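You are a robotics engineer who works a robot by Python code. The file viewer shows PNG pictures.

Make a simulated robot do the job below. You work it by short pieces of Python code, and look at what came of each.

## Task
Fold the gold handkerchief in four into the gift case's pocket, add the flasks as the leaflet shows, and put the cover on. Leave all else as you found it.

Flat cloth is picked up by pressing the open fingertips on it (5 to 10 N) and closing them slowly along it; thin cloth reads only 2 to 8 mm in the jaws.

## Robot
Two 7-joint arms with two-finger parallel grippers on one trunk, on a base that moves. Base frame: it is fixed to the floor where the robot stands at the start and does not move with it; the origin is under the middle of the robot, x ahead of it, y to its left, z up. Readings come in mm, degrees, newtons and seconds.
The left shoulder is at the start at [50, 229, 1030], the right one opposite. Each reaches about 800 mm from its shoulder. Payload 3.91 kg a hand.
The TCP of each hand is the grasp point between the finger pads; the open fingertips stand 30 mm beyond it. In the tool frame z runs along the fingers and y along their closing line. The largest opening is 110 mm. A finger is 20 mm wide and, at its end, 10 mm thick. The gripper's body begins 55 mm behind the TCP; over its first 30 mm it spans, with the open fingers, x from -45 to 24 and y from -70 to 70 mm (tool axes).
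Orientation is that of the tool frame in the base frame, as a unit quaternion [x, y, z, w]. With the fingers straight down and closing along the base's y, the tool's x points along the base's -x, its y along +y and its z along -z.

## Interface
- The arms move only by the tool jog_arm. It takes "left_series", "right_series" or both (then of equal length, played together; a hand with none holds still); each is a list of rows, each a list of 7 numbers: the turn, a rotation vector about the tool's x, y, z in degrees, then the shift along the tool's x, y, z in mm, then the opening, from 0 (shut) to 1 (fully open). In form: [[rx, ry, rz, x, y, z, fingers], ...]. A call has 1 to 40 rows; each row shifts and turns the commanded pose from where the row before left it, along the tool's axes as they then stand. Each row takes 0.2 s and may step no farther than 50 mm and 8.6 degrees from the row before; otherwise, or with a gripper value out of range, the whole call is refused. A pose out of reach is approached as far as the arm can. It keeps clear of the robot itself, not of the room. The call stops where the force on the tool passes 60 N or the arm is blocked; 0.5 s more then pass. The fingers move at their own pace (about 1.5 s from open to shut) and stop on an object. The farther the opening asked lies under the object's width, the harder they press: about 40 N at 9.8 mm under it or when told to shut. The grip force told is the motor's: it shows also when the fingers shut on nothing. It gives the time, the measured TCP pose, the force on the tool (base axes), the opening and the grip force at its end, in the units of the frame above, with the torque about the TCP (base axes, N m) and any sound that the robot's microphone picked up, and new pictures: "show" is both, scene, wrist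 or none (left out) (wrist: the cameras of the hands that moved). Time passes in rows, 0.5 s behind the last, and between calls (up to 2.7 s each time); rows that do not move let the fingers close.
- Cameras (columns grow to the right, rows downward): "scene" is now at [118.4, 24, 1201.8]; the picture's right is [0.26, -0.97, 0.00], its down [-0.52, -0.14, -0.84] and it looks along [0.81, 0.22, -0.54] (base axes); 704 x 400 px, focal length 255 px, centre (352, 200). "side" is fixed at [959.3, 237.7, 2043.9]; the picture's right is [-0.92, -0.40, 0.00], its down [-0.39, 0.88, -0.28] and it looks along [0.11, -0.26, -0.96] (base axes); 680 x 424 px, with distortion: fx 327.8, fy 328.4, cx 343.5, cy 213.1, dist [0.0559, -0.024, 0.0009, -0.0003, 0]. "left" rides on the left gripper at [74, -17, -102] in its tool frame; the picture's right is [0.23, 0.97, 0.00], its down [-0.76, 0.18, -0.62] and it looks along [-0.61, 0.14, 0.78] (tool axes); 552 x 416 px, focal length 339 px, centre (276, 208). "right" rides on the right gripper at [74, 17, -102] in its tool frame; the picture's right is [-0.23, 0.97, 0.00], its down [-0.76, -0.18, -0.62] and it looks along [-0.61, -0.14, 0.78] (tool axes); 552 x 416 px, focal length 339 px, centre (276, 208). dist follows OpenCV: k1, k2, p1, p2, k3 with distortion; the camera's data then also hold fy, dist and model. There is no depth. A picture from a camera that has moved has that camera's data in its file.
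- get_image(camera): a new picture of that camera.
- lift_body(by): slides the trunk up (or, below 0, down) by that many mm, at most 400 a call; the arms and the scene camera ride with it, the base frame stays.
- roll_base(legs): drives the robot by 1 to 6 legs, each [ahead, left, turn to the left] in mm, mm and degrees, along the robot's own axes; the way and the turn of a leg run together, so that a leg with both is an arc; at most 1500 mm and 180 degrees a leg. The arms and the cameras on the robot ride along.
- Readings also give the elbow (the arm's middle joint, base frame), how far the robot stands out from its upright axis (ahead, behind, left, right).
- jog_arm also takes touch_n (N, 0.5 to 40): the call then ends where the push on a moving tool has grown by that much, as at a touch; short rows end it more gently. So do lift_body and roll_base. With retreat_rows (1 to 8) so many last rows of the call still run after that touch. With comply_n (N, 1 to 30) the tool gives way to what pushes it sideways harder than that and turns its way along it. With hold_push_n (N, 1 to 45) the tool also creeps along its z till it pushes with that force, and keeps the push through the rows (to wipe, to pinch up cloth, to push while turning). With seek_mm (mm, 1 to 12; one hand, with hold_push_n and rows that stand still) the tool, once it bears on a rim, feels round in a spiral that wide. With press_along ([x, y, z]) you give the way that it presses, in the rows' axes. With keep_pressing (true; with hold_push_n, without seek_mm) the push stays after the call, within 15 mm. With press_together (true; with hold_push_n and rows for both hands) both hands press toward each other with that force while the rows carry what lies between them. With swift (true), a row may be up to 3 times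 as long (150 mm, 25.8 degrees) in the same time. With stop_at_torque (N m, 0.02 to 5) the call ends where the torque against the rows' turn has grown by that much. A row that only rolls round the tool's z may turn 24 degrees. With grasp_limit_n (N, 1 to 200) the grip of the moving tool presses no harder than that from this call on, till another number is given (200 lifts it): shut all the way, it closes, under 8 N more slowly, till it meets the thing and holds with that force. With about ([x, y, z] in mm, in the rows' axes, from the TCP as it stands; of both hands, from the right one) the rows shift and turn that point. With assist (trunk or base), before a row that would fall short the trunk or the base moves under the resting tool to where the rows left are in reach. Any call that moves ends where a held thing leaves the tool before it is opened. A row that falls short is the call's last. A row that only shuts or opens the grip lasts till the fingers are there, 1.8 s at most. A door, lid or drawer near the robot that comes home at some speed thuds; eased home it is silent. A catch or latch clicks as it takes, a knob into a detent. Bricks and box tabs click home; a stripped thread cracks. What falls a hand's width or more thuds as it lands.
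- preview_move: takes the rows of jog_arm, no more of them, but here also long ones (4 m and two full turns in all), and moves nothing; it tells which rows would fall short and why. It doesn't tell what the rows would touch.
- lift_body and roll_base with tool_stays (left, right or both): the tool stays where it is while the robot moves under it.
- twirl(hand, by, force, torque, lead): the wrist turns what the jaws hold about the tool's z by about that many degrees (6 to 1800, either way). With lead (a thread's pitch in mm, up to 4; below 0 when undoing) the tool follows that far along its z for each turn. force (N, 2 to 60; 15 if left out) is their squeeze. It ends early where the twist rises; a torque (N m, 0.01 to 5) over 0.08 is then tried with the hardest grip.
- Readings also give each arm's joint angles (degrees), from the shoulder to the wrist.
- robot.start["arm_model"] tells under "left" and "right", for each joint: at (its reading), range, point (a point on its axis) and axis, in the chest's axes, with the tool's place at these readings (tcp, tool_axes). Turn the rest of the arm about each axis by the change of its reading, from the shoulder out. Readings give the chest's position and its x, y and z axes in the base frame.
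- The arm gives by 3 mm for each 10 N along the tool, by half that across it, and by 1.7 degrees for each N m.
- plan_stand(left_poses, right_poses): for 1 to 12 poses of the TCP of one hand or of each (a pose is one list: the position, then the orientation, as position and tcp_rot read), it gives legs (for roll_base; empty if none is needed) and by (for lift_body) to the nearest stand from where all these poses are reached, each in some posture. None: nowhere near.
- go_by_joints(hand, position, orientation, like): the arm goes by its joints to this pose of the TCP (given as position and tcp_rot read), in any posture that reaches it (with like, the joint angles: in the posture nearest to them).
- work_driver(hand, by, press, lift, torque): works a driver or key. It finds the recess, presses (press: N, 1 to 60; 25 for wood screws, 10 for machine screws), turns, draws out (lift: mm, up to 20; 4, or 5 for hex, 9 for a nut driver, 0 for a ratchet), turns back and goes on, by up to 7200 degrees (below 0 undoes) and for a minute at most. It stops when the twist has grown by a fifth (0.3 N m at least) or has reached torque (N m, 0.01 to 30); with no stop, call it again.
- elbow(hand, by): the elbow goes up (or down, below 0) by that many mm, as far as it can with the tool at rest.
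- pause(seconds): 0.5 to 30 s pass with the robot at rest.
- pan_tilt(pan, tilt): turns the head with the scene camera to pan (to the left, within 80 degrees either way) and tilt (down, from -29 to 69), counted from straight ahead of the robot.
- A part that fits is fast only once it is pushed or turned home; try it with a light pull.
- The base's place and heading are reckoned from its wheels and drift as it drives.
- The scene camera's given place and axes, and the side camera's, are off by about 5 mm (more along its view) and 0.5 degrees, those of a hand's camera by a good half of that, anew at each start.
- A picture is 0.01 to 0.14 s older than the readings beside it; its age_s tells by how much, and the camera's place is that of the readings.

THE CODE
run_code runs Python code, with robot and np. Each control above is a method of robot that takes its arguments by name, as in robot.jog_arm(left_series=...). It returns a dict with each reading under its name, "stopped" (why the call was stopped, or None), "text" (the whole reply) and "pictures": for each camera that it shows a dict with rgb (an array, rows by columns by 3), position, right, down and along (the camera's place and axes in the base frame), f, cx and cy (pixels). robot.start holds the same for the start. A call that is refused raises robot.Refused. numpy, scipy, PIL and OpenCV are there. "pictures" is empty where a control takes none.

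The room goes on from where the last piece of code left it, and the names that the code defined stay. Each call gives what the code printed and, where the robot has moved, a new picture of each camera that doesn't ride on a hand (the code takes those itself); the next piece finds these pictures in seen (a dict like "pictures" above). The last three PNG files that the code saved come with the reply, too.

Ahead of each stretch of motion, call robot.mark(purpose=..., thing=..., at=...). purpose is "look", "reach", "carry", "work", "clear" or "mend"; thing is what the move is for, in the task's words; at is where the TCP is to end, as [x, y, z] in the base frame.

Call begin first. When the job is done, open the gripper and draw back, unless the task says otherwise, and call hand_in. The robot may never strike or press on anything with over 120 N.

Request:
begin()

```text
The code runs in /workdir/runs/start0.
time: 0.0
left_position: [364.9, 199.7, 1038.4]
left_tcp_rot: [-0.001, 1.0, 0.0, 0.0]
left_ft_force: [-1.1, 0.0, -0.1]
left_torque: [0.01, 0.02, 0.0]
left_opening: 110.1
left_grip_force: 0.1
left_joint angles: [109.0, 49.1, -74.0, 112.2, 114.6, -112.3, 69.8]
left_elbow: [251.5, 450.8, 1105.2]
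right_position: [267.8, -378.8, 970.9]
right_tcp_rot: [0.0, 1.0, 0.0, 0.0]
right_ft_force: [0.2, -0.8, 0.1]
right_torque: [0.01, -0.05, 0.01]
right_opening: 110.1
right_grip_force: 0.0
right_joint angles: [39.2, 106.1, -16.8, 129.8, -65.1, 99.3, -145.9]
right_elbow: [14.5, -528.4, 1106.3]
trunk travel left (down, up): [-250.0, 253.0]
robot x, y, heading: [-2.0, 2.3, -0.1]
stands out: [411.0, 295.0, 517.0, 599.0]
chest position: [0.6, -0.6, 1029.8]
chest axes: [[1.0, 0.0, 0.0], [0.0, 1.0, 0.0], [0.0, 0.0, 1.0]]
head pan, tilt: [15.1, 32.7]
at 0 s; pictures: scene, side
```

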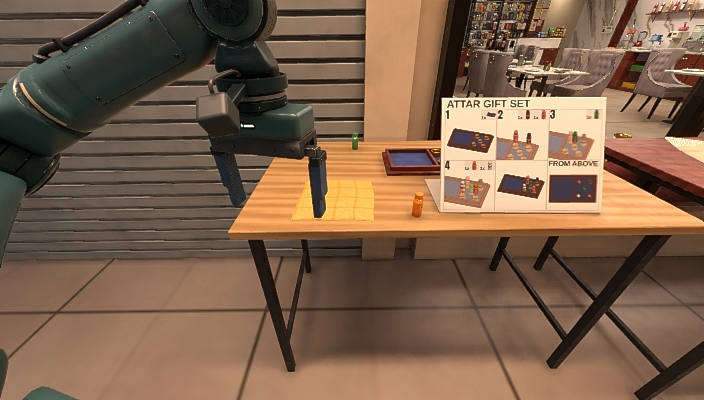

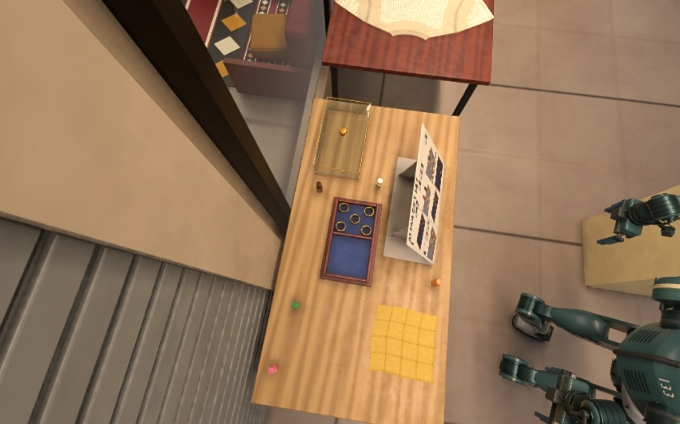

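```python
import numpy as np, cv2
from PIL import Image
print(robot.start.keys())
for k,v in robot.start.items():
    if k not in('pictures','text'): print(k,v)
for c,p in robot.start['pictures'].items():
    print(c,{k:(v if k!='rgb' else v.shape) for k,v in p.items()})
def save(img,name,s=1,box=None):
    if box is not None: img=img[box[1]:box[3],box[0]:box[2]]
    im=cv2.resize(img,None,fx=s,fy=s,interpolation=cv2.INTER_CUBIC)
    Image.fromarray(im).save(name)
sc=robot.start['pictures']['scene']; sd=robot.start['pictures']['side']
save(sc['rgb'],'a.png',6,(430,90,615,220))
save(sd['rgb'],'b.png',3.5,(240,80,480,424))
r=robot.get_image(camera='right'); print(r.keys())
l=robot.get_image(camera='left')
save(np.hstack([l['pictures']['left']['rgb'],r['pictures']['right']['rgb']]),'c.png',1.3)
```

```text
dict_keys(['stopped', 'text', 'time', 'left_position', 'left_tcp_rot', 'left_ft_force', 'left_torque', 'left_opening', 'left_grip_force', 'left_joint angles', 'left_elbow', 'right_position', 'right_tcp_rot', 'right_ft_force', 'right_torque', 'right_opening', 'right_grip_force', 'right_joint angles', 'right_elbow', 'trunk travel left (down, up)', 'robot x, y, heading', 'stands out', 'chest position', 'chest axes', 'head pan, tilt', 'pictures', 'arm_model'])
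stopped None
time 0.0
left_position [364.9, 199.7, 1038.4]
left_tcp_rot [-0.001, 1.0, 0.0, 0.0]
left_ft_force [-1.1, 0.0, -0.1]
left_torque [0.01, 0.02, 0.0]
left_opening 110.1
left_grip_force 0.1
left_joint angles [109.0, 49.1, -74.0, 112.2, 114.6, -112.3, 69.8]
left_elbow [251.5, 450.8, 1105.2]
right_position [267.8, -378.8, 970.9]
right_tcp_rot [0.0, 1.0, 0.0, 0.0]
right_ft_force [0.2, -0.8, 0.1]
right_torque [0.01, -0.05, 0.01]
right_opening 110.1
right_grip_force 0.0
right_joint angles [39.2, 106.1, -16.8, 129.8, -65.1, 99.3, -145.9]
right_elbow [14.5, -528.4, 1106.3]
trunk travel left (down, up) [-250.0, 253.0]
robot x, y, heading [-2.0, 2.3, -0.1]
stands out [411.0, 295.0, 517.0, 599.0]
chest position [0.6, -0.6, 1029.8]
chest axes [[1.0, 0.0, 0.0], [0.0, 1.0, 0.0], [0.0, 0.0, 1.0]]
head pan, tilt [15.1, 32.7]
arm_model {'left': {'at': [108.95, 49.11, -73.98, 112.18, 114.56, -112.32, 69.83], 'range': [[-66.0, 170.0], [-23.0, 147.0], [-147.0, 147.0], [2.0, 144.0], [-164.0, 164.0], [-115.0, 115.0], [-172.0, 172.0]], 'point': [[50.0, 164.6, 0.0], [50.0, 229.0, 0.0], [107.6, 299.3, 19.8], [253.9, 450.8, 75.8], [300.5, 376.7, 120.0], [365.7, 199.6, 197.5], [365.7, 199.6, 142.5]], 'axis': [[0.0, -1.0, 0.0], [-0.3248, 0.0, 0.9458], [-0.6191, -0.756, -0.2126], [0.5095, -0.1807, -0.8413], [-0.3196, 0.868, -0.38], [-0.9384, -0.3456, -0.0001], [-0.0001, 0.0002, 1.0]], 'slides': [False, False, False, False, False, False, False], 'tcp': [365.8, 199.6, 7.5], 'tool_axes': [[-1.0, -0.0009, -0.0001], [-0.0009, 1.0, -0.0002], [0.0001, -0.0002, -1.0]]}, 'right': {'at': [39.23, 106.14, -16.84, 129.79, -65.14, 99.31, -145.95], 'range': [[-66.0, 170.0], [-23.0, 147.0], [-147.0, 147.0], [2.0, 144.0], [-164.0, 164.0], [-115.0, 115.0], [-172.0, 172.0]], 'point': [[50.0, -164.6, 0.0], [50.0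, -229.0, 0.0], [33.7, -318.3, 20.0], [13.9, -528.4, 74.5], [101.4, -491.1, 98.4], [268.1, -378.3, 131.3], [268.1, -378.3, 76.3]], 'axis': [[0.0, -1.0, 0.0], [-0.7747, 0.0, -0.6324], [-0.1758, -0.9606, 0.2153], [-0.357, 0.2661, 0.8954], [0.8174, 0.5529, 0.1617], [-0.5602, 0.8283, -0.0001], [-0.0001, -0.0002, -1.0]], 'slides': [False, False, False, False, False, False, False], 'tcp': [268.1, -378.4, -58.7], 'tool_axes': [[-1.0, -0.0003, 0.0001], [-0.0003, 1.0, -0.0002], [-0.0001, -0.0002, -1.0]]}}
scene {'position': array([ 118.4,   24. , 1201.8]), 'right': array([ 0.2611, -0.9653,  0.    ]), 'down': array([-0.5215, -0.141 , -0.8415]), 'along': array([ 0.8123,  0.2197, -0.5402]), 'f': 255.0, 'cx': 352.0, 'cy': 200.0, 'age_s': 0.132, 'rgb': (400, 704, 3)}
right {'position': array([ 193.6, -359.8, 1073.4]), 'right': array([ 2.273e-01,  9.738e-01, -3.000e-04]), 'down': array([ 0.7613, -0.1776,  0.6236]), 'along': array([ 0.6072, -0.142 , -0.7818]), 'f': 338.9, 'cx': 276.0, 'cy': 208.0, 'age_s': 0.127, 'rgb': (416, 552, 3)}
left {'position': array([ 293.3,  183. , 1140.6]), 'right': array([-2.275e-01,  9.738e-01,  6.000e-04]), 'down': array([0.7612, 0.1775, 0.6238]), 'along': array([ 0.6073,  0.1424, -0.7816]), 'f': 338.9, 'cx': 276.0, 'cy': 208.0, 'age_s': 0.141, 'rgb': (416, 552, 3)}
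side {'position': array([ 959.3,  237.7, 2043.9]), 'right': array([-0.9154, -0.4025,  0.    ]), 'down': array([-0.3862,  0.8783, -0.2817]), 'along': array([ 0.1134, -0.2578, -0.9595]), 'f': 327.8, 'cx': 343.5, 'cy': 213.1, 'fy': 328.4, 'dist': array([ 0.0559, -0.024 ,  0.0009, -0.0003,  0.    ]), 'model': 'radial', 'age_s': 0.133, 'rgb': (424, 680, 3)}
dict_keys(['stopped', 'text', 'taken', 'pictures'])
at 0 s; pictures: a.png, b.png, c.png
```

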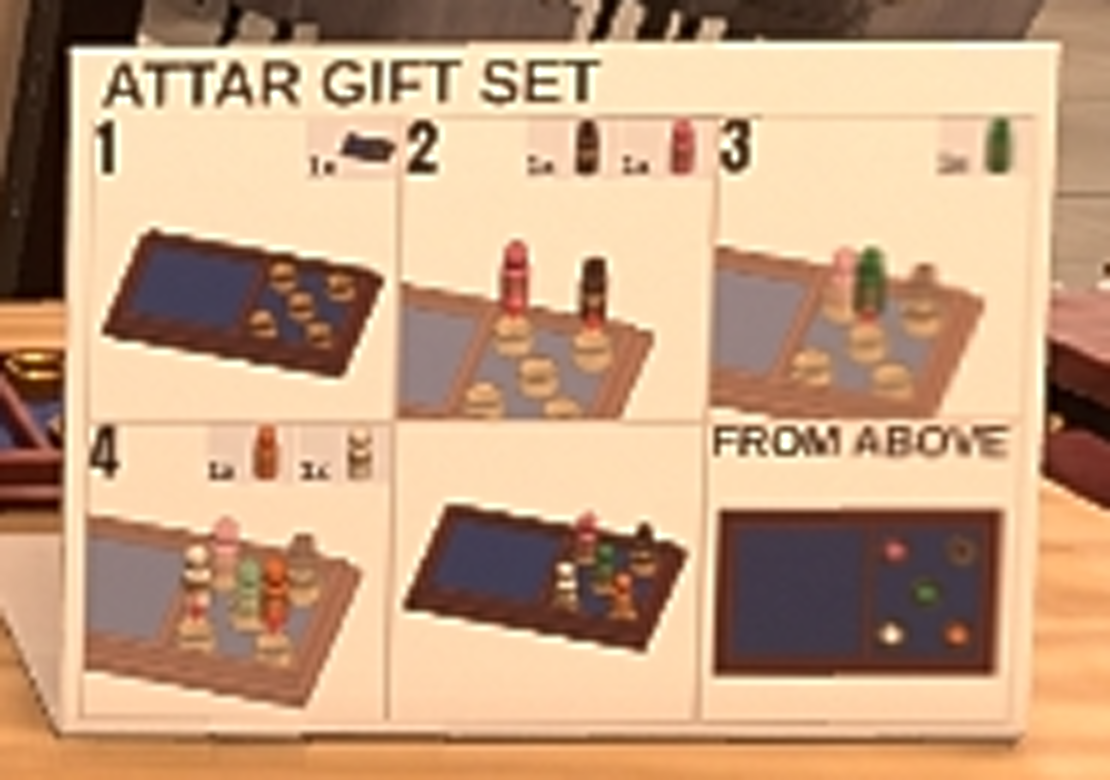

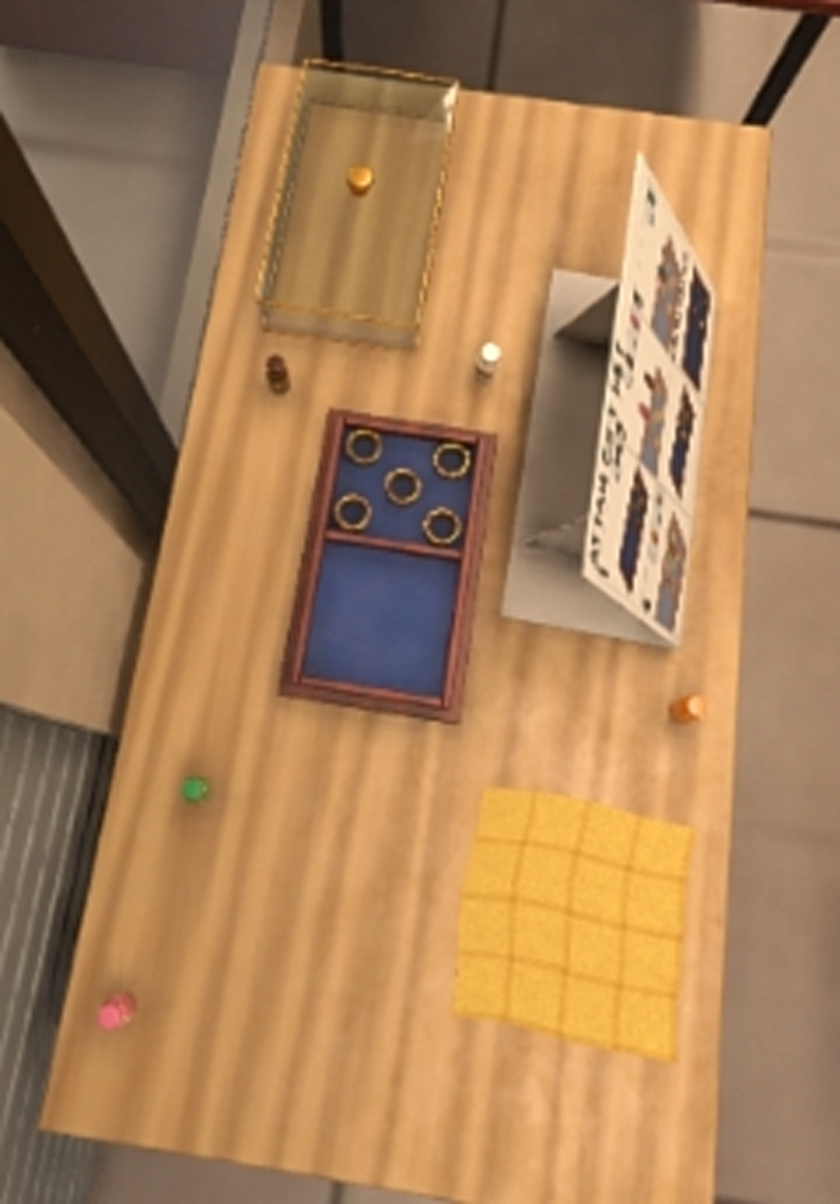

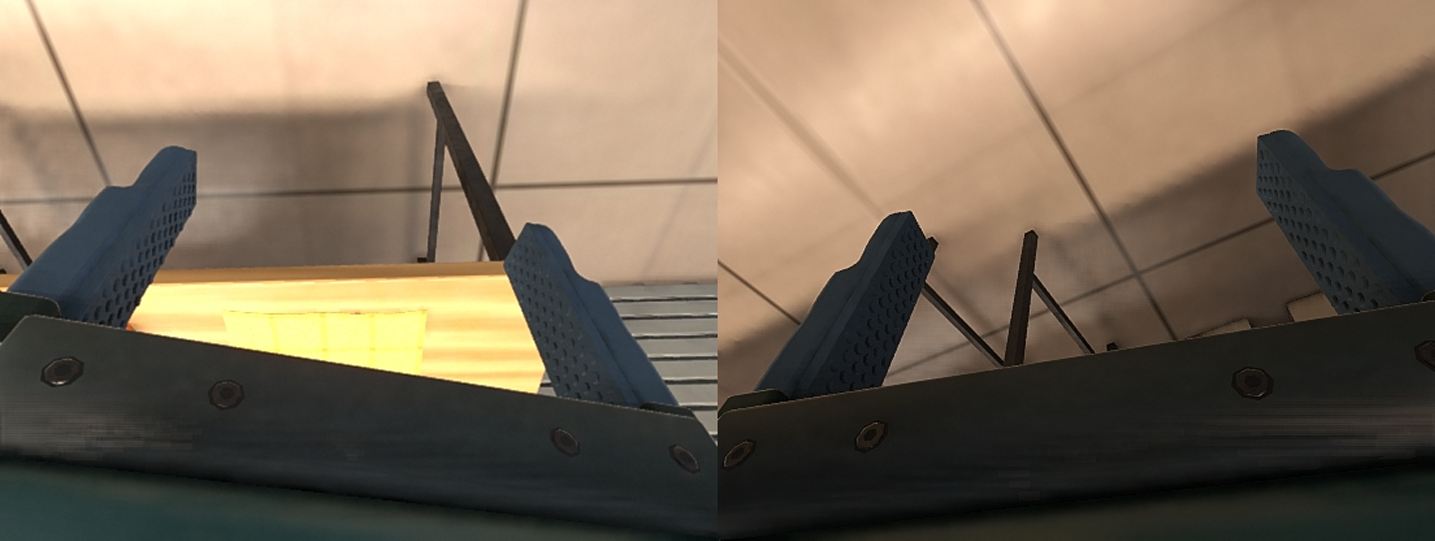

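```python
def ray(p,u,v):
    fy=p.get('fy',p['f'])
    if 'dist' in p:
        K=np.array([[p['f'],0,p['cx']],[0,fy,p['cy']],[0,0,1]])
        x,y=cv2.undistortPoints(np.array([[[u,v]]],float),K,np.array(p['dist']))[0,0]
    else: x,y=(u-p['cx'])/p['f'],(v-p['cy'])/fy
    d=p['right']*x+p['down']*y+p['along']
    return np.array(p['position'],float),d/np.linalg.norm(d)
def onz(p,u,v,z):
    o,d=ray(p,u,v); return o+d*(z-o[2])/d[2]
def proj(p,X):
    X=np.array(X,float)-p['position']
    x,y,z=X@p['right'],X@p['down'],X@p['along']
    x/=z;y/=z
    if 'dist' in p:
        k1,k2,p1,p2,k3=p['dist']; r2=x*x+y*y; k=1+k1*r2+k2*r2*r2+k3*r2**3
        x,y=x*k+2*p1*x*y+p2*(r2+2*x*x), y*k+p1*(r2+2*y*y)+2*p2*x*y
    return np.array([p['cx']+p['f']*x,p['cy']+p.get('fy',p['f'])*y])
def tri(*obs):
    A=np.zeros((3,3));b=np.zeros(3);R=[]
    for p,u,v in obs:
        o,d=ray(p,u,v);M=np.eye(3)-np.outer(d,d);A+=M;b+=M@o;R.append((o,M))
    X=np.linalg.solve(A,b)
    return X.round(1),[round(np.linalg.norm(M@(X-o)),1) for o,M in R]
def avg(cam,n=6):
    ps=[robot.get_image(camera=cam)['pictures'][cam] for i in range(n)]
    p=dict(ps[-1]); p['rgb']=np.mean([q['rgb'] for q in ps],0).round().astype(np.uint8); return p
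def zoom(p,name,box,s,grid=10,pts=None):
    img=p['rgb'][box[1]:box[3],box[0]:box[2]]
    im=cv2.resize(img,None,fx=s,fy=s,interpolation=cv2.INTER_CUBIC).copy()
    # ticks: continuous coords, pixel i covers [i,i+1)
    if grid:
        for u in range((box[0]//grid+1)*grid,box[2],grid):
            x=int((u-box[0])*s); cv2.line(im,(x,0),(x,8),(0,255,255),1); cv2.putText(im,str(u),(x-12,20),0,0.38,(0,255,255),1)
        for v in range((box[1]//grid+1)*grid,box[3],grid):
            y=int((v-box[1])*s); cv2.line(im,(0,y),(8,y),(0,255,255),1); cv2.putText(im,str(v),(10,y+4),0,0.38,(0,255,255),1)
    if pts is not None:
        for X in pts:
            u,v=proj(p,X); cv2.circle(im,(int((u-box[0])*s),int((v-box[1])*s)),2,(255,0,0),-1)
    Image.fromarray(im).save(name)
sc=avg('scene'); sd=avg('side')
zoom(sc,'a.png',(220,120,460,250),6)
zoom(sd,'b.png',(250,260,460,424),6)
zoom(sd,'c.png',(290,90,470,300),6)
```

```text
at 0 s; pictures: a.png, b.png, c.png
```

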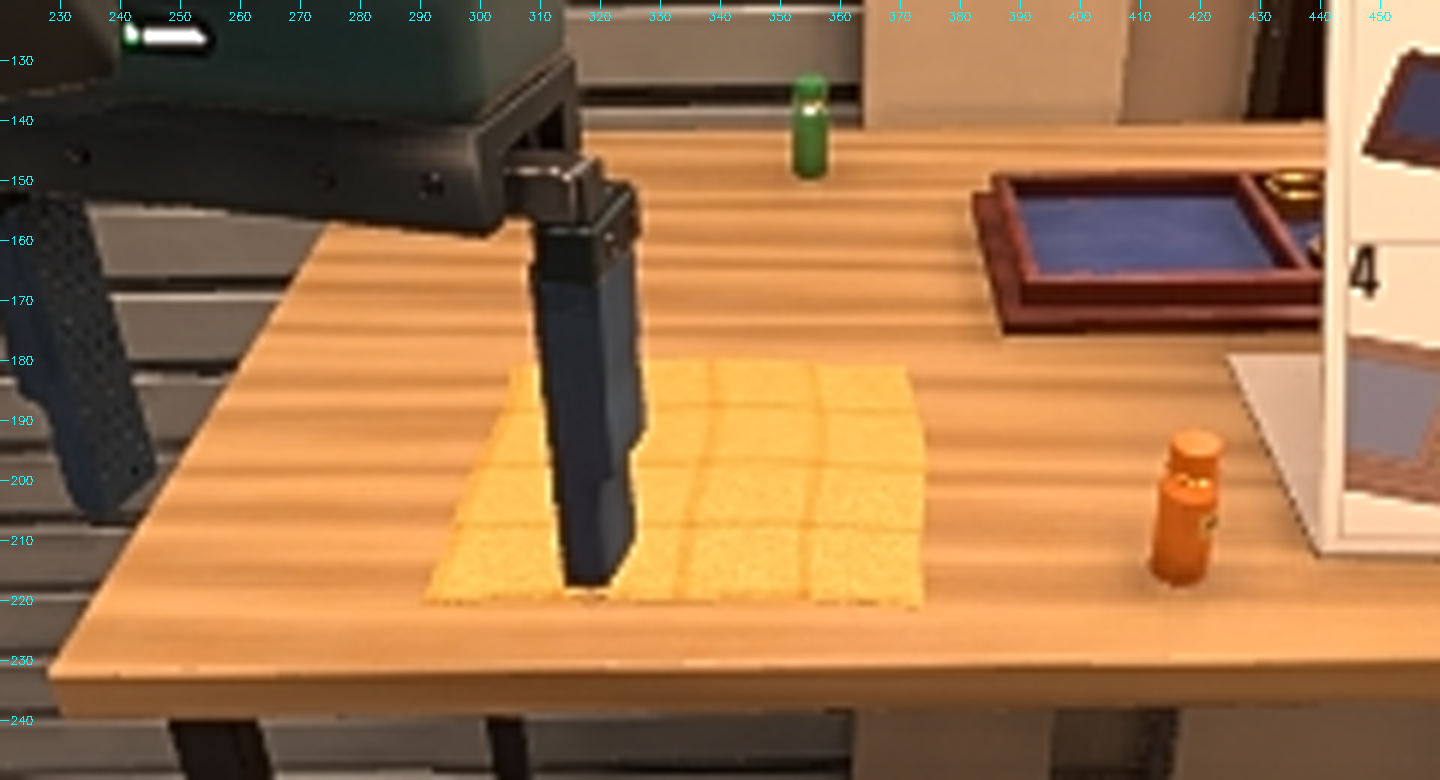

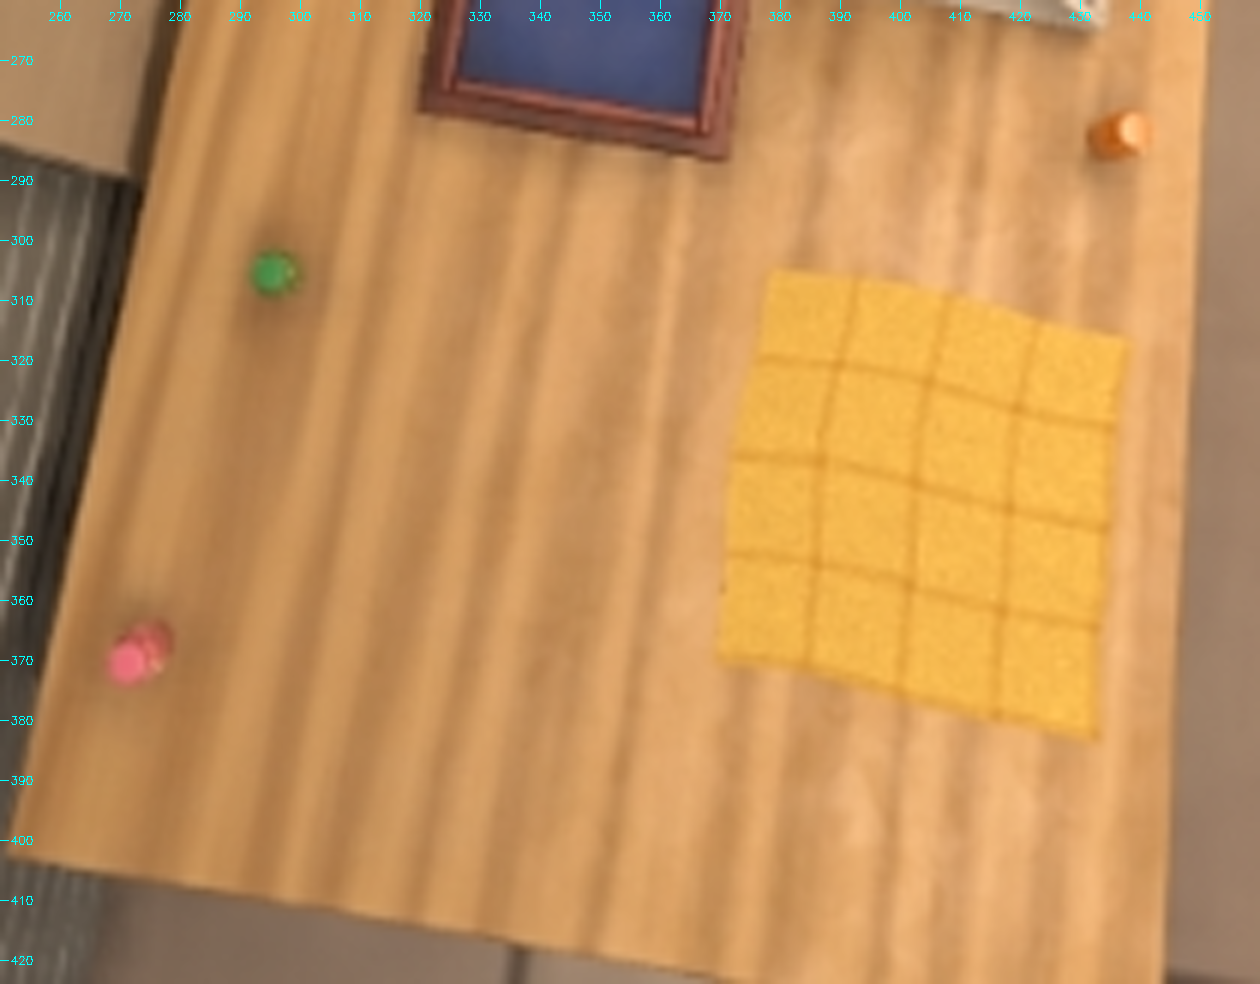

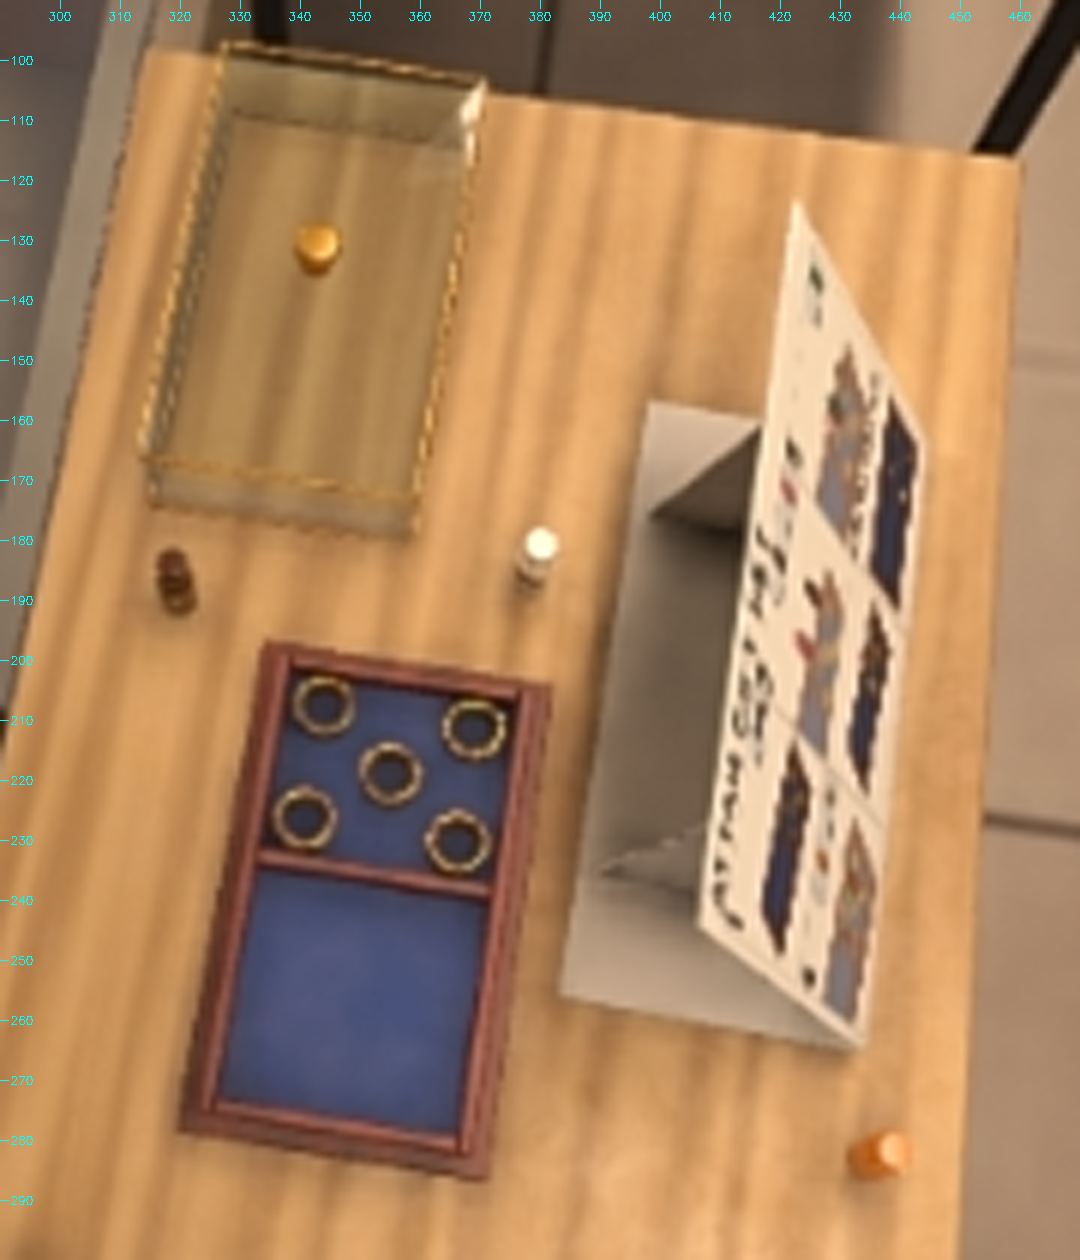

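```python
def A(x,y): return (sc,220+x/6,120+y/6)
def B(x,y): return (sd,250+x/6,260+y/6)
def C(x,y): return (sd,290+x/6,90+y/6)
print('cloth nearL',tri(A(424,603),B(1098,742)))
print('cloth nearR',tri(A(921,606),B(1129,339)))
print('cloth farR',tri(A(907,367),B(771,269)))
print('cloth farL',tri(A(512,367),B(717,662)))
print('green top',tri(A(811,80),B(270,274)))
print('orange top',tri(A(1197,443),B(1134,132)))
print('case nearL base top',tri(A(1003,322),C(488,1180)))
print('case farL base top',tri(A(973,195),C(179,1130)))
print('wall nearL',tri(A(1022,282),C(470,1153)))
print('wall farL',tri(A(992,175),C(203,1111)))
print('leaf base farL',tri(A(1226,355),C(561,993)))
print('leaf base nearL',tri(A(1320,553),C(862,1049)))
print('leaf top L',tri((sc,430+70/6,90+47/6),C(699,925)))
print('leaf top R',tri((sc,430+1060/6,90+42/6),C(796,199)))
print('leaf bot R',tri((sc,430+1022/6,90+737/6),C(926,445)))
```

```text
cloth nearL (array([589.5, 324.9, 796.1]), [np.float64(6.7), np.float64(6.7)])
cloth nearR (array([640.6, 113.8, 798.4]), [np.float64(6.1), np.float64(6.1)])
cloth farR (array([851.2, 163.3, 798.4]), [np.float64(6.6), np.float64(6.6)])
cloth farL (array([800.5, 376. , 795.3]), [np.float64(5.9), np.float64(5.9)])
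green top (array([1119.3,  286.5,  864.7]), [np.float64(5.2), np.float64(5.2)])
orange top (array([691.4,   9.8, 867.2]), [np.float64(6.7), np.float64(6.7)])
case nearL base top (array([899.3, 116.7, 808.6]), [np.float64(5.2), np.float64(5.2)])
case farL base top (array([1085.6,  165.2,  806.6]), [np.float64(5.7), np.float64(5.7)])
wall nearL (array([916. , 109. , 826.8]), [np.float64(4.4), np.float64(4.4)])
wall farL (array([1074.8,  151.1,  826.3]), [np.float64(4.7), np.float64(4.7)])
leaf base farL (array([899.9,  -7.7, 804.3]), [np.float64(4.2), np.float64(4.2)])
leaf base nearL (array([715.4, -52.3, 805.7]), [np.float64(5.6), np.float64(5.6)])
leaf top L (array([ 861.5,  -15.4, 1065.5]), [np.float64(2.9), np.float64(2.9)])
leaf top R (array([ 956.8, -421.5, 1069.3]), [np.float64(3.5), np.float64(3.5)])
leaf bot R (array([ 810.6, -454.3,  812.4]), [np.float64(5.6), np.float64(5.6)])
at 0 s; pictures: none, as the robot has not moved
```

```python
def cz(f,x,y,z): return onz(*f(x,y),z).round(1)
ZT=798
for n,f,x,y,z in [('table farL',B,10,858,ZT),('table nearR',C,1020,158,ZT),('table farR',C,147,50,ZT),('table near',B,1165,980,ZT),('table nearL',A,48,672,ZT),
 ('pink top',B,127,662,866),('green top',B,270,274,866),('orange top',B,1134,132,866),('white top',C,541,545,866),('brown top',C,172,562,866),
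 ('ring farR',C,324,706,826),('ring nearR',C,474,728,826),('ring mid',C,390,773,826),('ring farL',C,305,818,826),('ring nearL',C,457,841,826),
 ('base farR',C,265,641,808),('base nearR',C,552,686,808),('base nearL',C,488,1180,808),('base farL',C,179,1130,808),
 ('pocket farR',C,257,866,826),('pocket nearR',C,487,898,826),('pocket nearL',C,460,1138,826),('pocket farL',C,217,1102,826),
 ('cover top farR',C,226,44,890),('cover top nearR',C,485,81,890),('cover top nearL',C,418,499,890),('cover top farL',C,142,458,890),
 ('cover bot farR',C,234,113,ZT),('cover bot nearR',C,474,145,ZT),('cover bot nearL',C,413,538,ZT),('cover bot farL',C,152,501,ZT),('knob',C,318,245,915),
 ('leaf base farR',C,650,402,802)]:
    print(n,cz(f,x,y,z))
zoom(sd,'c.png',(305,90,385,200),12)
zoom(sd,'b.png',(315,190,395,295),12)
save(sc['rgb'],'a.png',8,(435,90,610,220))
```

```text
table farL [1121.7  628.   798. ]
table nearR [ 822.9 -693.8  798. ]
table farR [1433.6 -525.2  798. ]
table near [516.8 425.1 798. ]
table nearL [506.  443.8 798. ]
pink top [1099.8  500.9  866. ]
green top [1117.9  291.5  866. ]
orange top [691.   16.3 866. ]
white top [1021.3 -254.   866. ]
brown top [1233.3 -148.1  866. ]
ring farR [1110.3 -110.4  826. ]
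ring nearR [1015.6 -135.9  826. ]
ring mid [1053.4  -86.3  826. ]
ring farL [1091.4  -37.2  826. ]
ring nearL [996.9 -62.4 826. ]
base farR [1166.6 -141.1  808. ]
base nearR [ 980.4 -188.8  808. ]
base nearL [898.5 121.8 808. ]
base farL [1084.4  170.9  808. ]
pocket farR [1106.6    3.6  826. ]
pocket nearR [965.5 -36.  826. ]
pocket nearL [924.3 107.5 826. ]
pocket farL [1068.4  147.4  826. ]
cover top farR [1351.7 -494.7  890. ]
cover top nearR [1180.1 -538.8  890. ]
cover top nearL [1103.  -241.7  890. ]
cover top farL [1275.  -196.7  890. ]
cover bot farR [1353.9 -503.2  798. ]
cover bot nearR [1184.8 -548.9  798. ]
cover bot nearL [1106.4 -252.2  798. ]
cover bot farL [1280.3 -205.3  798. ]
knob [1227.5 -367.5  915. ]
leaf base farR [ 995.4 -409.   802. ]
at 0 s; pictures: c.png, b.png, a.png
```

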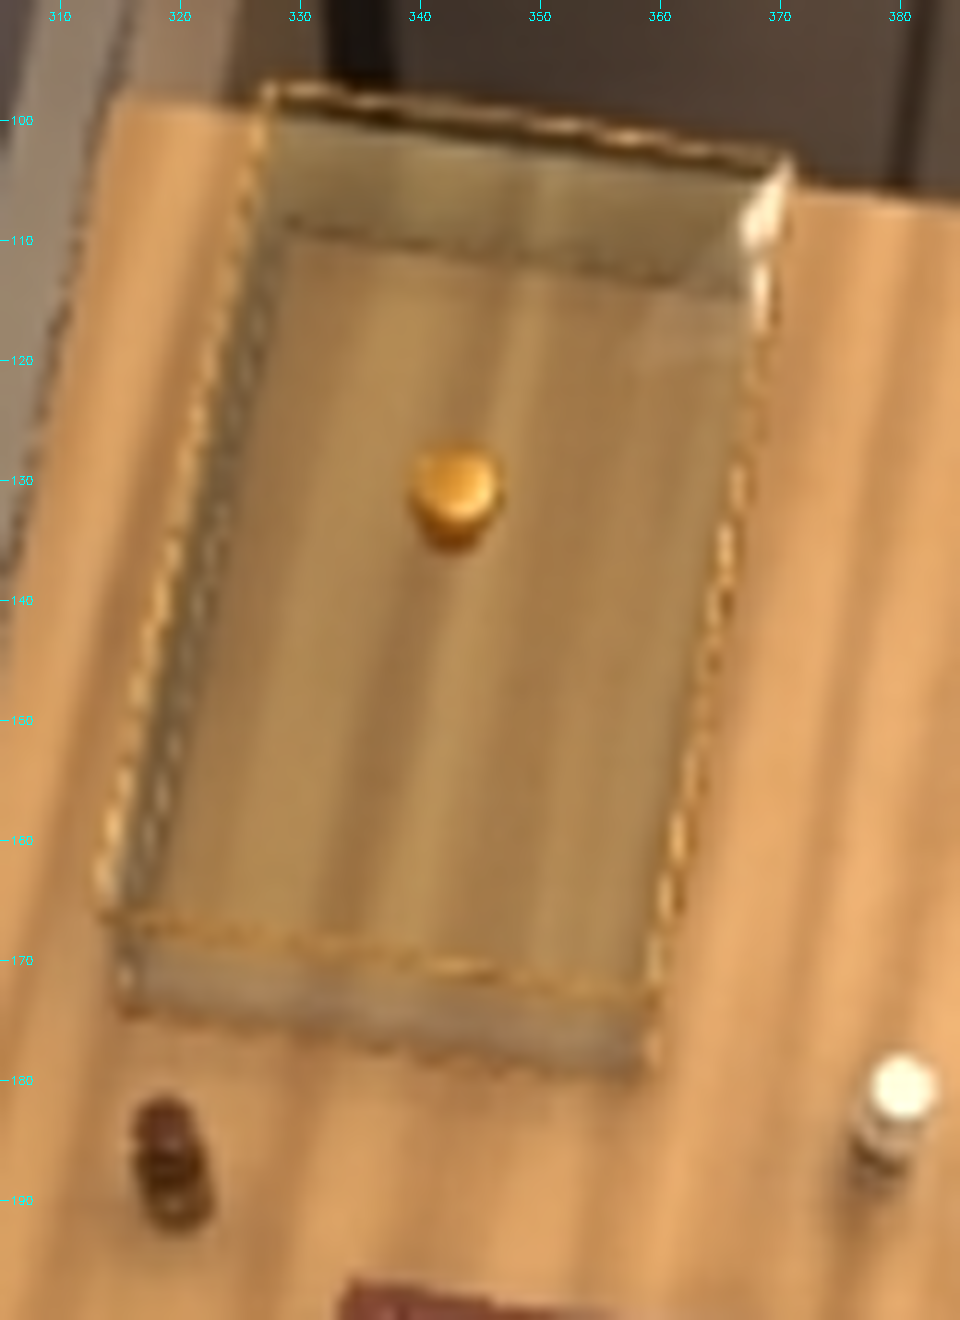

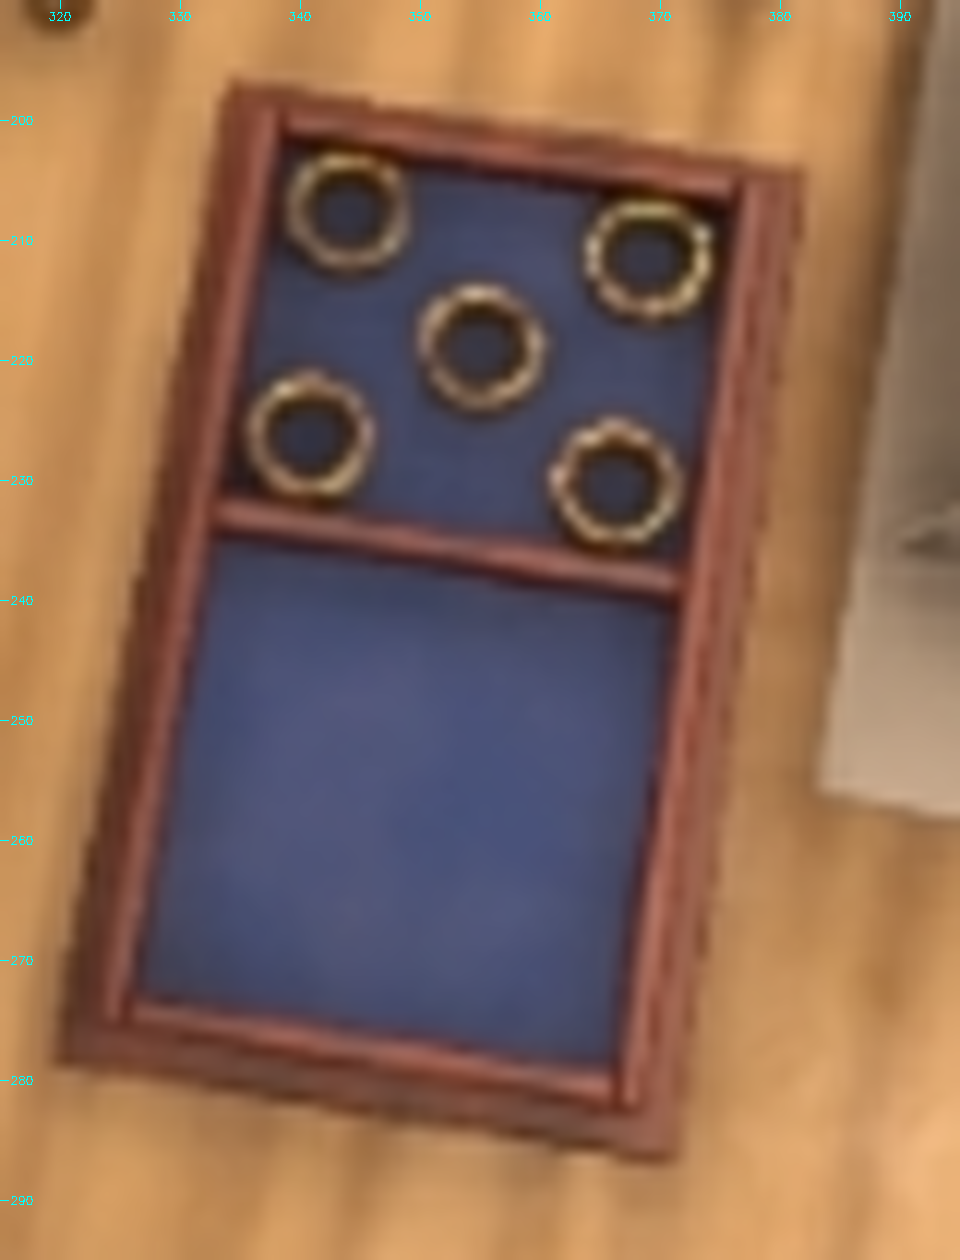

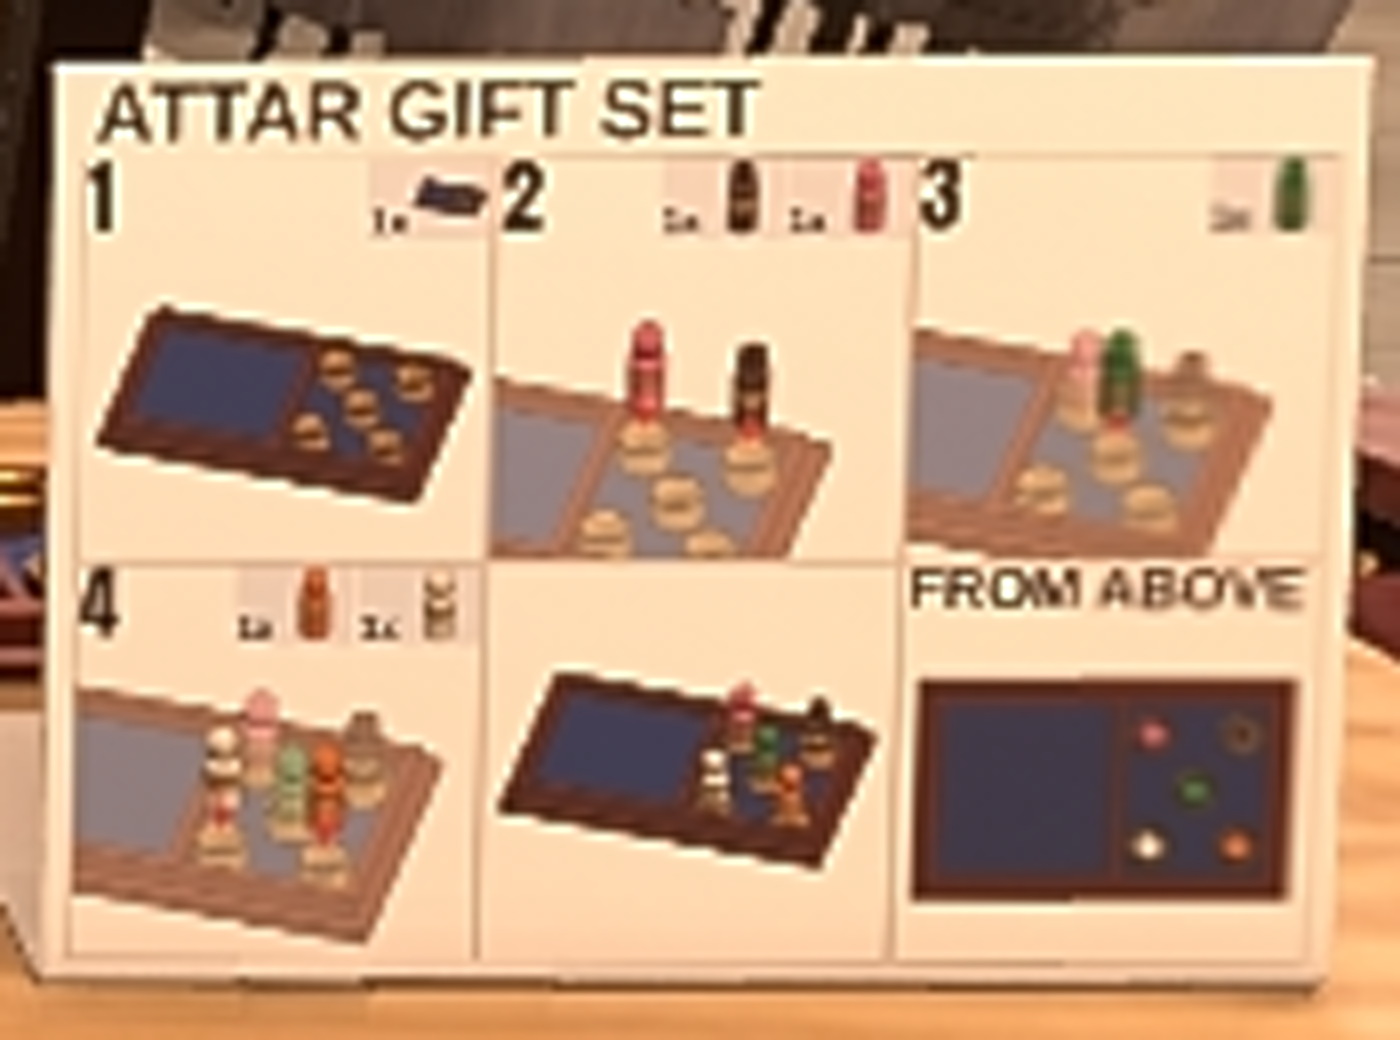

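```python
from scipy.spatial.transform import Rotation as Ro, Slerp
from scipy.optimize import least_squares
AM=robot.start['arm_model']
def fk(h,q):
    m=AM[h]; R=np.eye(3); t=np.zeros(3); pts=[]
    for i in range(7):
        p=np.array(m['point'][i]); a=np.array(m['axis'][i]); a=a/np.linalg.norm(a)
        pts.append(R@p+t)
        Ri=Ro.from_rotvec(a*np.radians(q[i]-m['at'][i])).as_matrix()
        t=R@(p-Ri@p)+t; R=R@Ri
    return R@np.array(m['tcp'])+t, R@np.array(m['tool_axes']).T, np.array(pts)
for h in('left','right'):
    p,R,pts=fk(h,[0]*7); print(h,p.round(),R.round(2),pts.round(),sep='\n')
TH=np.radians(14.2); U=np.array([np.cos(TH),np.sin(TH),0]); V=np.array([-np.sin(TH),np.cos(TH),0]); Z=np.array([0,0,1.])
def W(u,v,z): return u*U+v*V+z*Z
def T(p): return np.array([p@U,p@V,p[2]]).round(1)
zoom(sd,'a.png',(480,170,680,424),4,grid=20)
def q_of(R): return Ro.from_matrix(R).as_quat().round(4).tolist()
Rd=np.column_stack([-U,V,-Z])
for pos in [W(1188,220,850),W(1160,-442,850),W(1102,-653,910)]:
    r=robot.plan_stand(left_poses=[pos.round(1).tolist()+q_of(Rd)])
    print(r)
```

```text
left
[  50.  229. -800.]
[[-1. -0.  0.]
 [-0.  1. -0.]
 [-0. -0. -1.]]
[[  50.  165.    0.]
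 [  50.  229.    0.]
 [  50.  229.  -93.]
 [  70.  229. -310.]
 [  50.  229. -406.]
 [  50.  229. -610.]
 [  50.  229. -665.]]
right
[  50. -229. -800.]
[[-1.  0.  0.]
 [ 0.  1. -0.]
 [-0. -0. -1.]]
[[  50. -165.    0.]
 [  50. -229.    0.]
 [  50. -229.  -93.]
 [  70. -229. -310.]
 [  50. -229. -406.]
 [  50. -229. -610.]
 [  50. -229. -665.]]
{'stopped': None, 'text': 'legs: [[600.0, 825.0, 0.0], [0.0, 0.0, -60.0]]\nby: 0.0', 'legs': [[600.0, 825.0, 0.0], [0.0, 0.0, -60.0]], 'by': 0.0, 'pictures': {}}
{'stopped': None, 'text': 'legs: [[525.0, -375.0, 0.0], [0.0, 0.0, -60.0]]\nby: 0.0', 'legs': [[525.0, -375.0, 0.0], [0.0, 0.0, -60.0]], 'by': 0.0, 'pictures': {}}
{'stopped': None, 'text': 'legs: [[525.0, -375.0, 0.0], [0.0, 0.0, -60.0]]\nby: 0.0', 'legs': [[525.0, -375.0, 0.0], [0.0, 0.0, -60.0]], 'by': 0.0, 'pictures': {}}
at 0 s; pictures: scene, side, a.png
```

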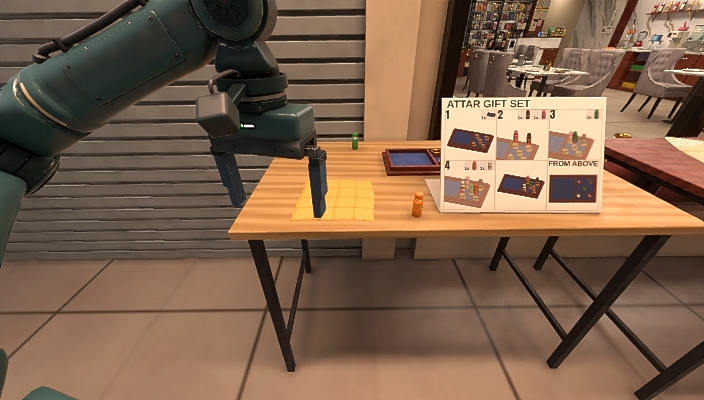

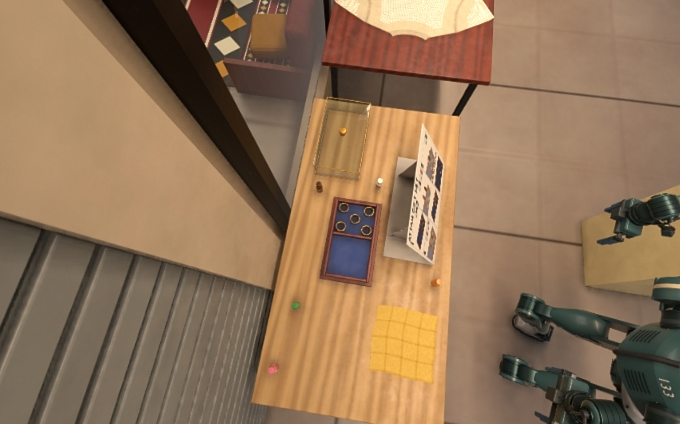

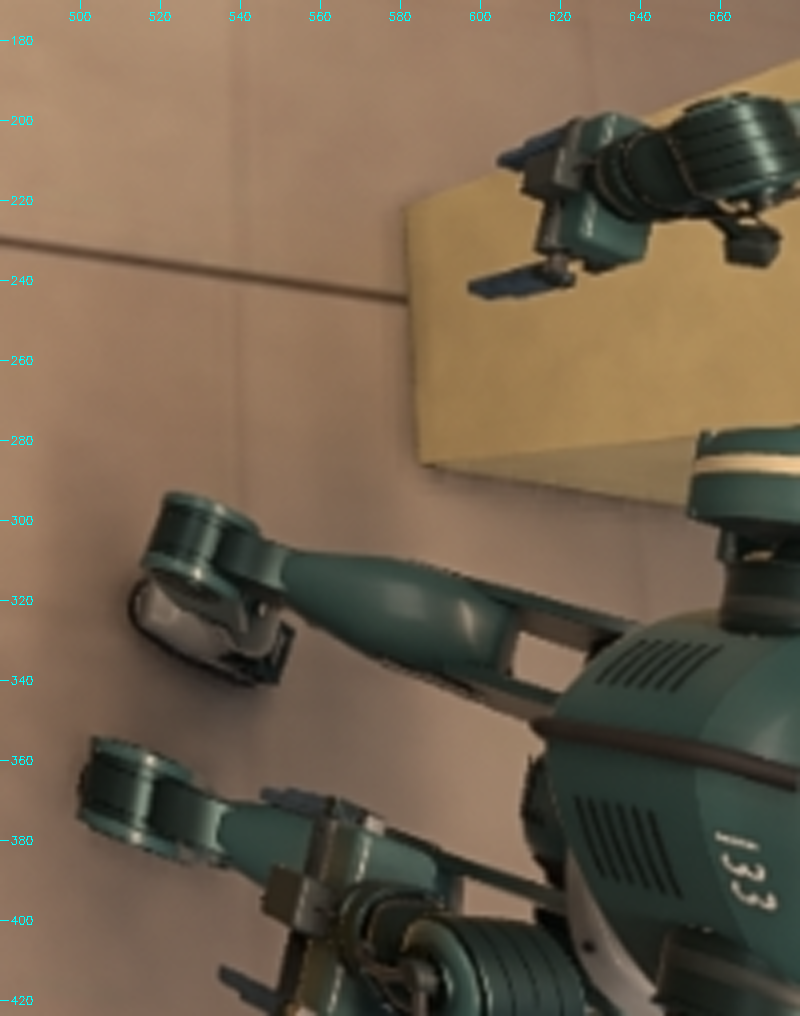

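```python
def D(x,y): return (sd,480+x/4,170+y/4)
for n,x,y,z in [('box c1',408,208,0),('box c2',420,465,0),('box c3',690,507,0),('knee R',160,540,300),('knee R',160,540,400),('knee R',160,540,500),('knee L',85,790,400),('foot R',130,610,30),('foot R heel',290,650,30),('chest front',540,760,950),('chest front',540,760,1030),('pelvis',525,810,700)]:
    p=onz(*D(x,y),z); print(n,p.round(),T(p))
# table legs
for n,x,y in [('leg FL',291,371),('leg BL',308,272),('leg FR',553,368),('leg BR',492,270)]:
    p=onz(sc,x,y,0); print(n,p.round(),T(p))
def ps(l=None,r=None):
    kw={}
    if l: kw['left_poses']=[np.round(p,1).tolist()+q_of(R) for p,R in l]
    if r: kw['right_poses']=[np.round(p,1).tolist()+q_of(R) for p,R in r]
    o=robot.plan_stand(**kw); 
    if o.get('legs'):
        L=o['legs']; print(o['text'].replace('\n',' '),'-> uv',T(np.array([L[0][0],L[0][1],0.])))
    else: print(o['text'])
def RT(yaw=0,tilt=0,roll=0):
    # fingers down, leaning to point along table-azimuth yaw by tilt; roll about tool z
    return Ro.from_euler('z',np.degrees(TH)+yaw,degrees=True).as_matrix()@Ro.from_euler('y',-tilt,degrees=True).as_matrix()@np.diag([-1.,1,-1])@Ro.from_euler('z',roll,degrees=True).as_matrix()
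for u in (900,950,1000,1050,1100,1150,1200,1250):
    print(u,end=' '); ps(l=[(W(u,-200,850),RT())])
for t in (30,45,60):
    print('pink tilt',t,end=' '); ps(l=[(W(1188,220,850),RT(0,t))])
```

```text
box c1 [-200. -865.    0.] [-406.5 -789.3    0. ]
box c2 [-301. -477.    0.] [-408.6 -388.5    0. ]
box c3 [-668. -576.    0.] [-788.8 -394.6    0. ]
knee R [ 156. -148.  300.] [ 115.1 -182.2  300. ]
knee R [ 202. -126.  400.] [ 165.2 -172.   400. ]
knee R [ 248. -104.  500.] [ 215.3 -161.8  500. ]
knee L [210. 172. 400.] [246.1 115.5 400. ]
foot R [ 46. -96.  30.] [  21.  -104.8   30. ]
foot R heel [-171. -137.   30.] [-199.1  -90.6   30. ]
chest front [160.  35. 950.] [163.8  -5.7 950. ]
chest front [ 219.   49. 1030.] [ 224.1   -5.6 1030. ]
pelvis [-18.  36. 700.] [ -8.5  39.3 700. ]
leg FL [554. 411.   0.] [637.8 263.    0. ]
leg BL [1076.  559.    0.] [1180.7  278.2    0. ]
leg FR [ 859. -672.    0.] [ 667.9 -862.4    0. ]
leg BR [1385. -520.    0.] [1214.7 -843.6    0. ]
900 legs: [[450.0, 0.0, 0.0]] by: 0.0 -> uv [ 436.3 -110.4    0. ]
950 legs: [[450.0, -75.0, 0.0]] by: 0.0 -> uv [ 417.9 -183.1    0. ]
1000 legs: [[450.0, -75.0, 0.0], [0.0, 0.0, -15.0]] by: 0.0 -> uv [ 417.9 -183.1    0. ]
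1050 legs: [[525.0, -225.0, 0.0]] by: 0.0 -> uv [ 453.8 -346.9    0. ]
1100 legs: [[450.0, -150.0, 0.0], [0.0, 0.0, -60.0]] by: 0.0 -> uv [ 399.5 -255.8    0. ]
1150 legs: [[450.0, -75.0, 0.0], [0.0, 0.0, -60.0]] by: -100.0 -> uv [ 417.9 -183.1    0. ]
1200 legs: [[450.0, -75.0, 0.0], [0.0, 0.0, -60.0]] by: -100.0 -> uv [ 417.9 -183.1    0. ]
1250 legs: None
by: None
pink tilt 30 legs: [[375.0, 150.0, 0.0], [0.0, 0.0, -30.0]] by: 0.0 -> uv [400.3  53.4   0. ]
pink tilt 45 legs: [[375.0, 75.0, 0.0], [0.0, 0.0, -30.0]] by: 0.0 -> uv [381.9 -19.3   0. ]
pink tilt 60 legs: [[375.0, 150.0, 0.0], [0.0, 0.0, -15.0]] by: 0.0 -> uv [400.3  53.4   0. ]
at 0 s; pictures: scene, side
```

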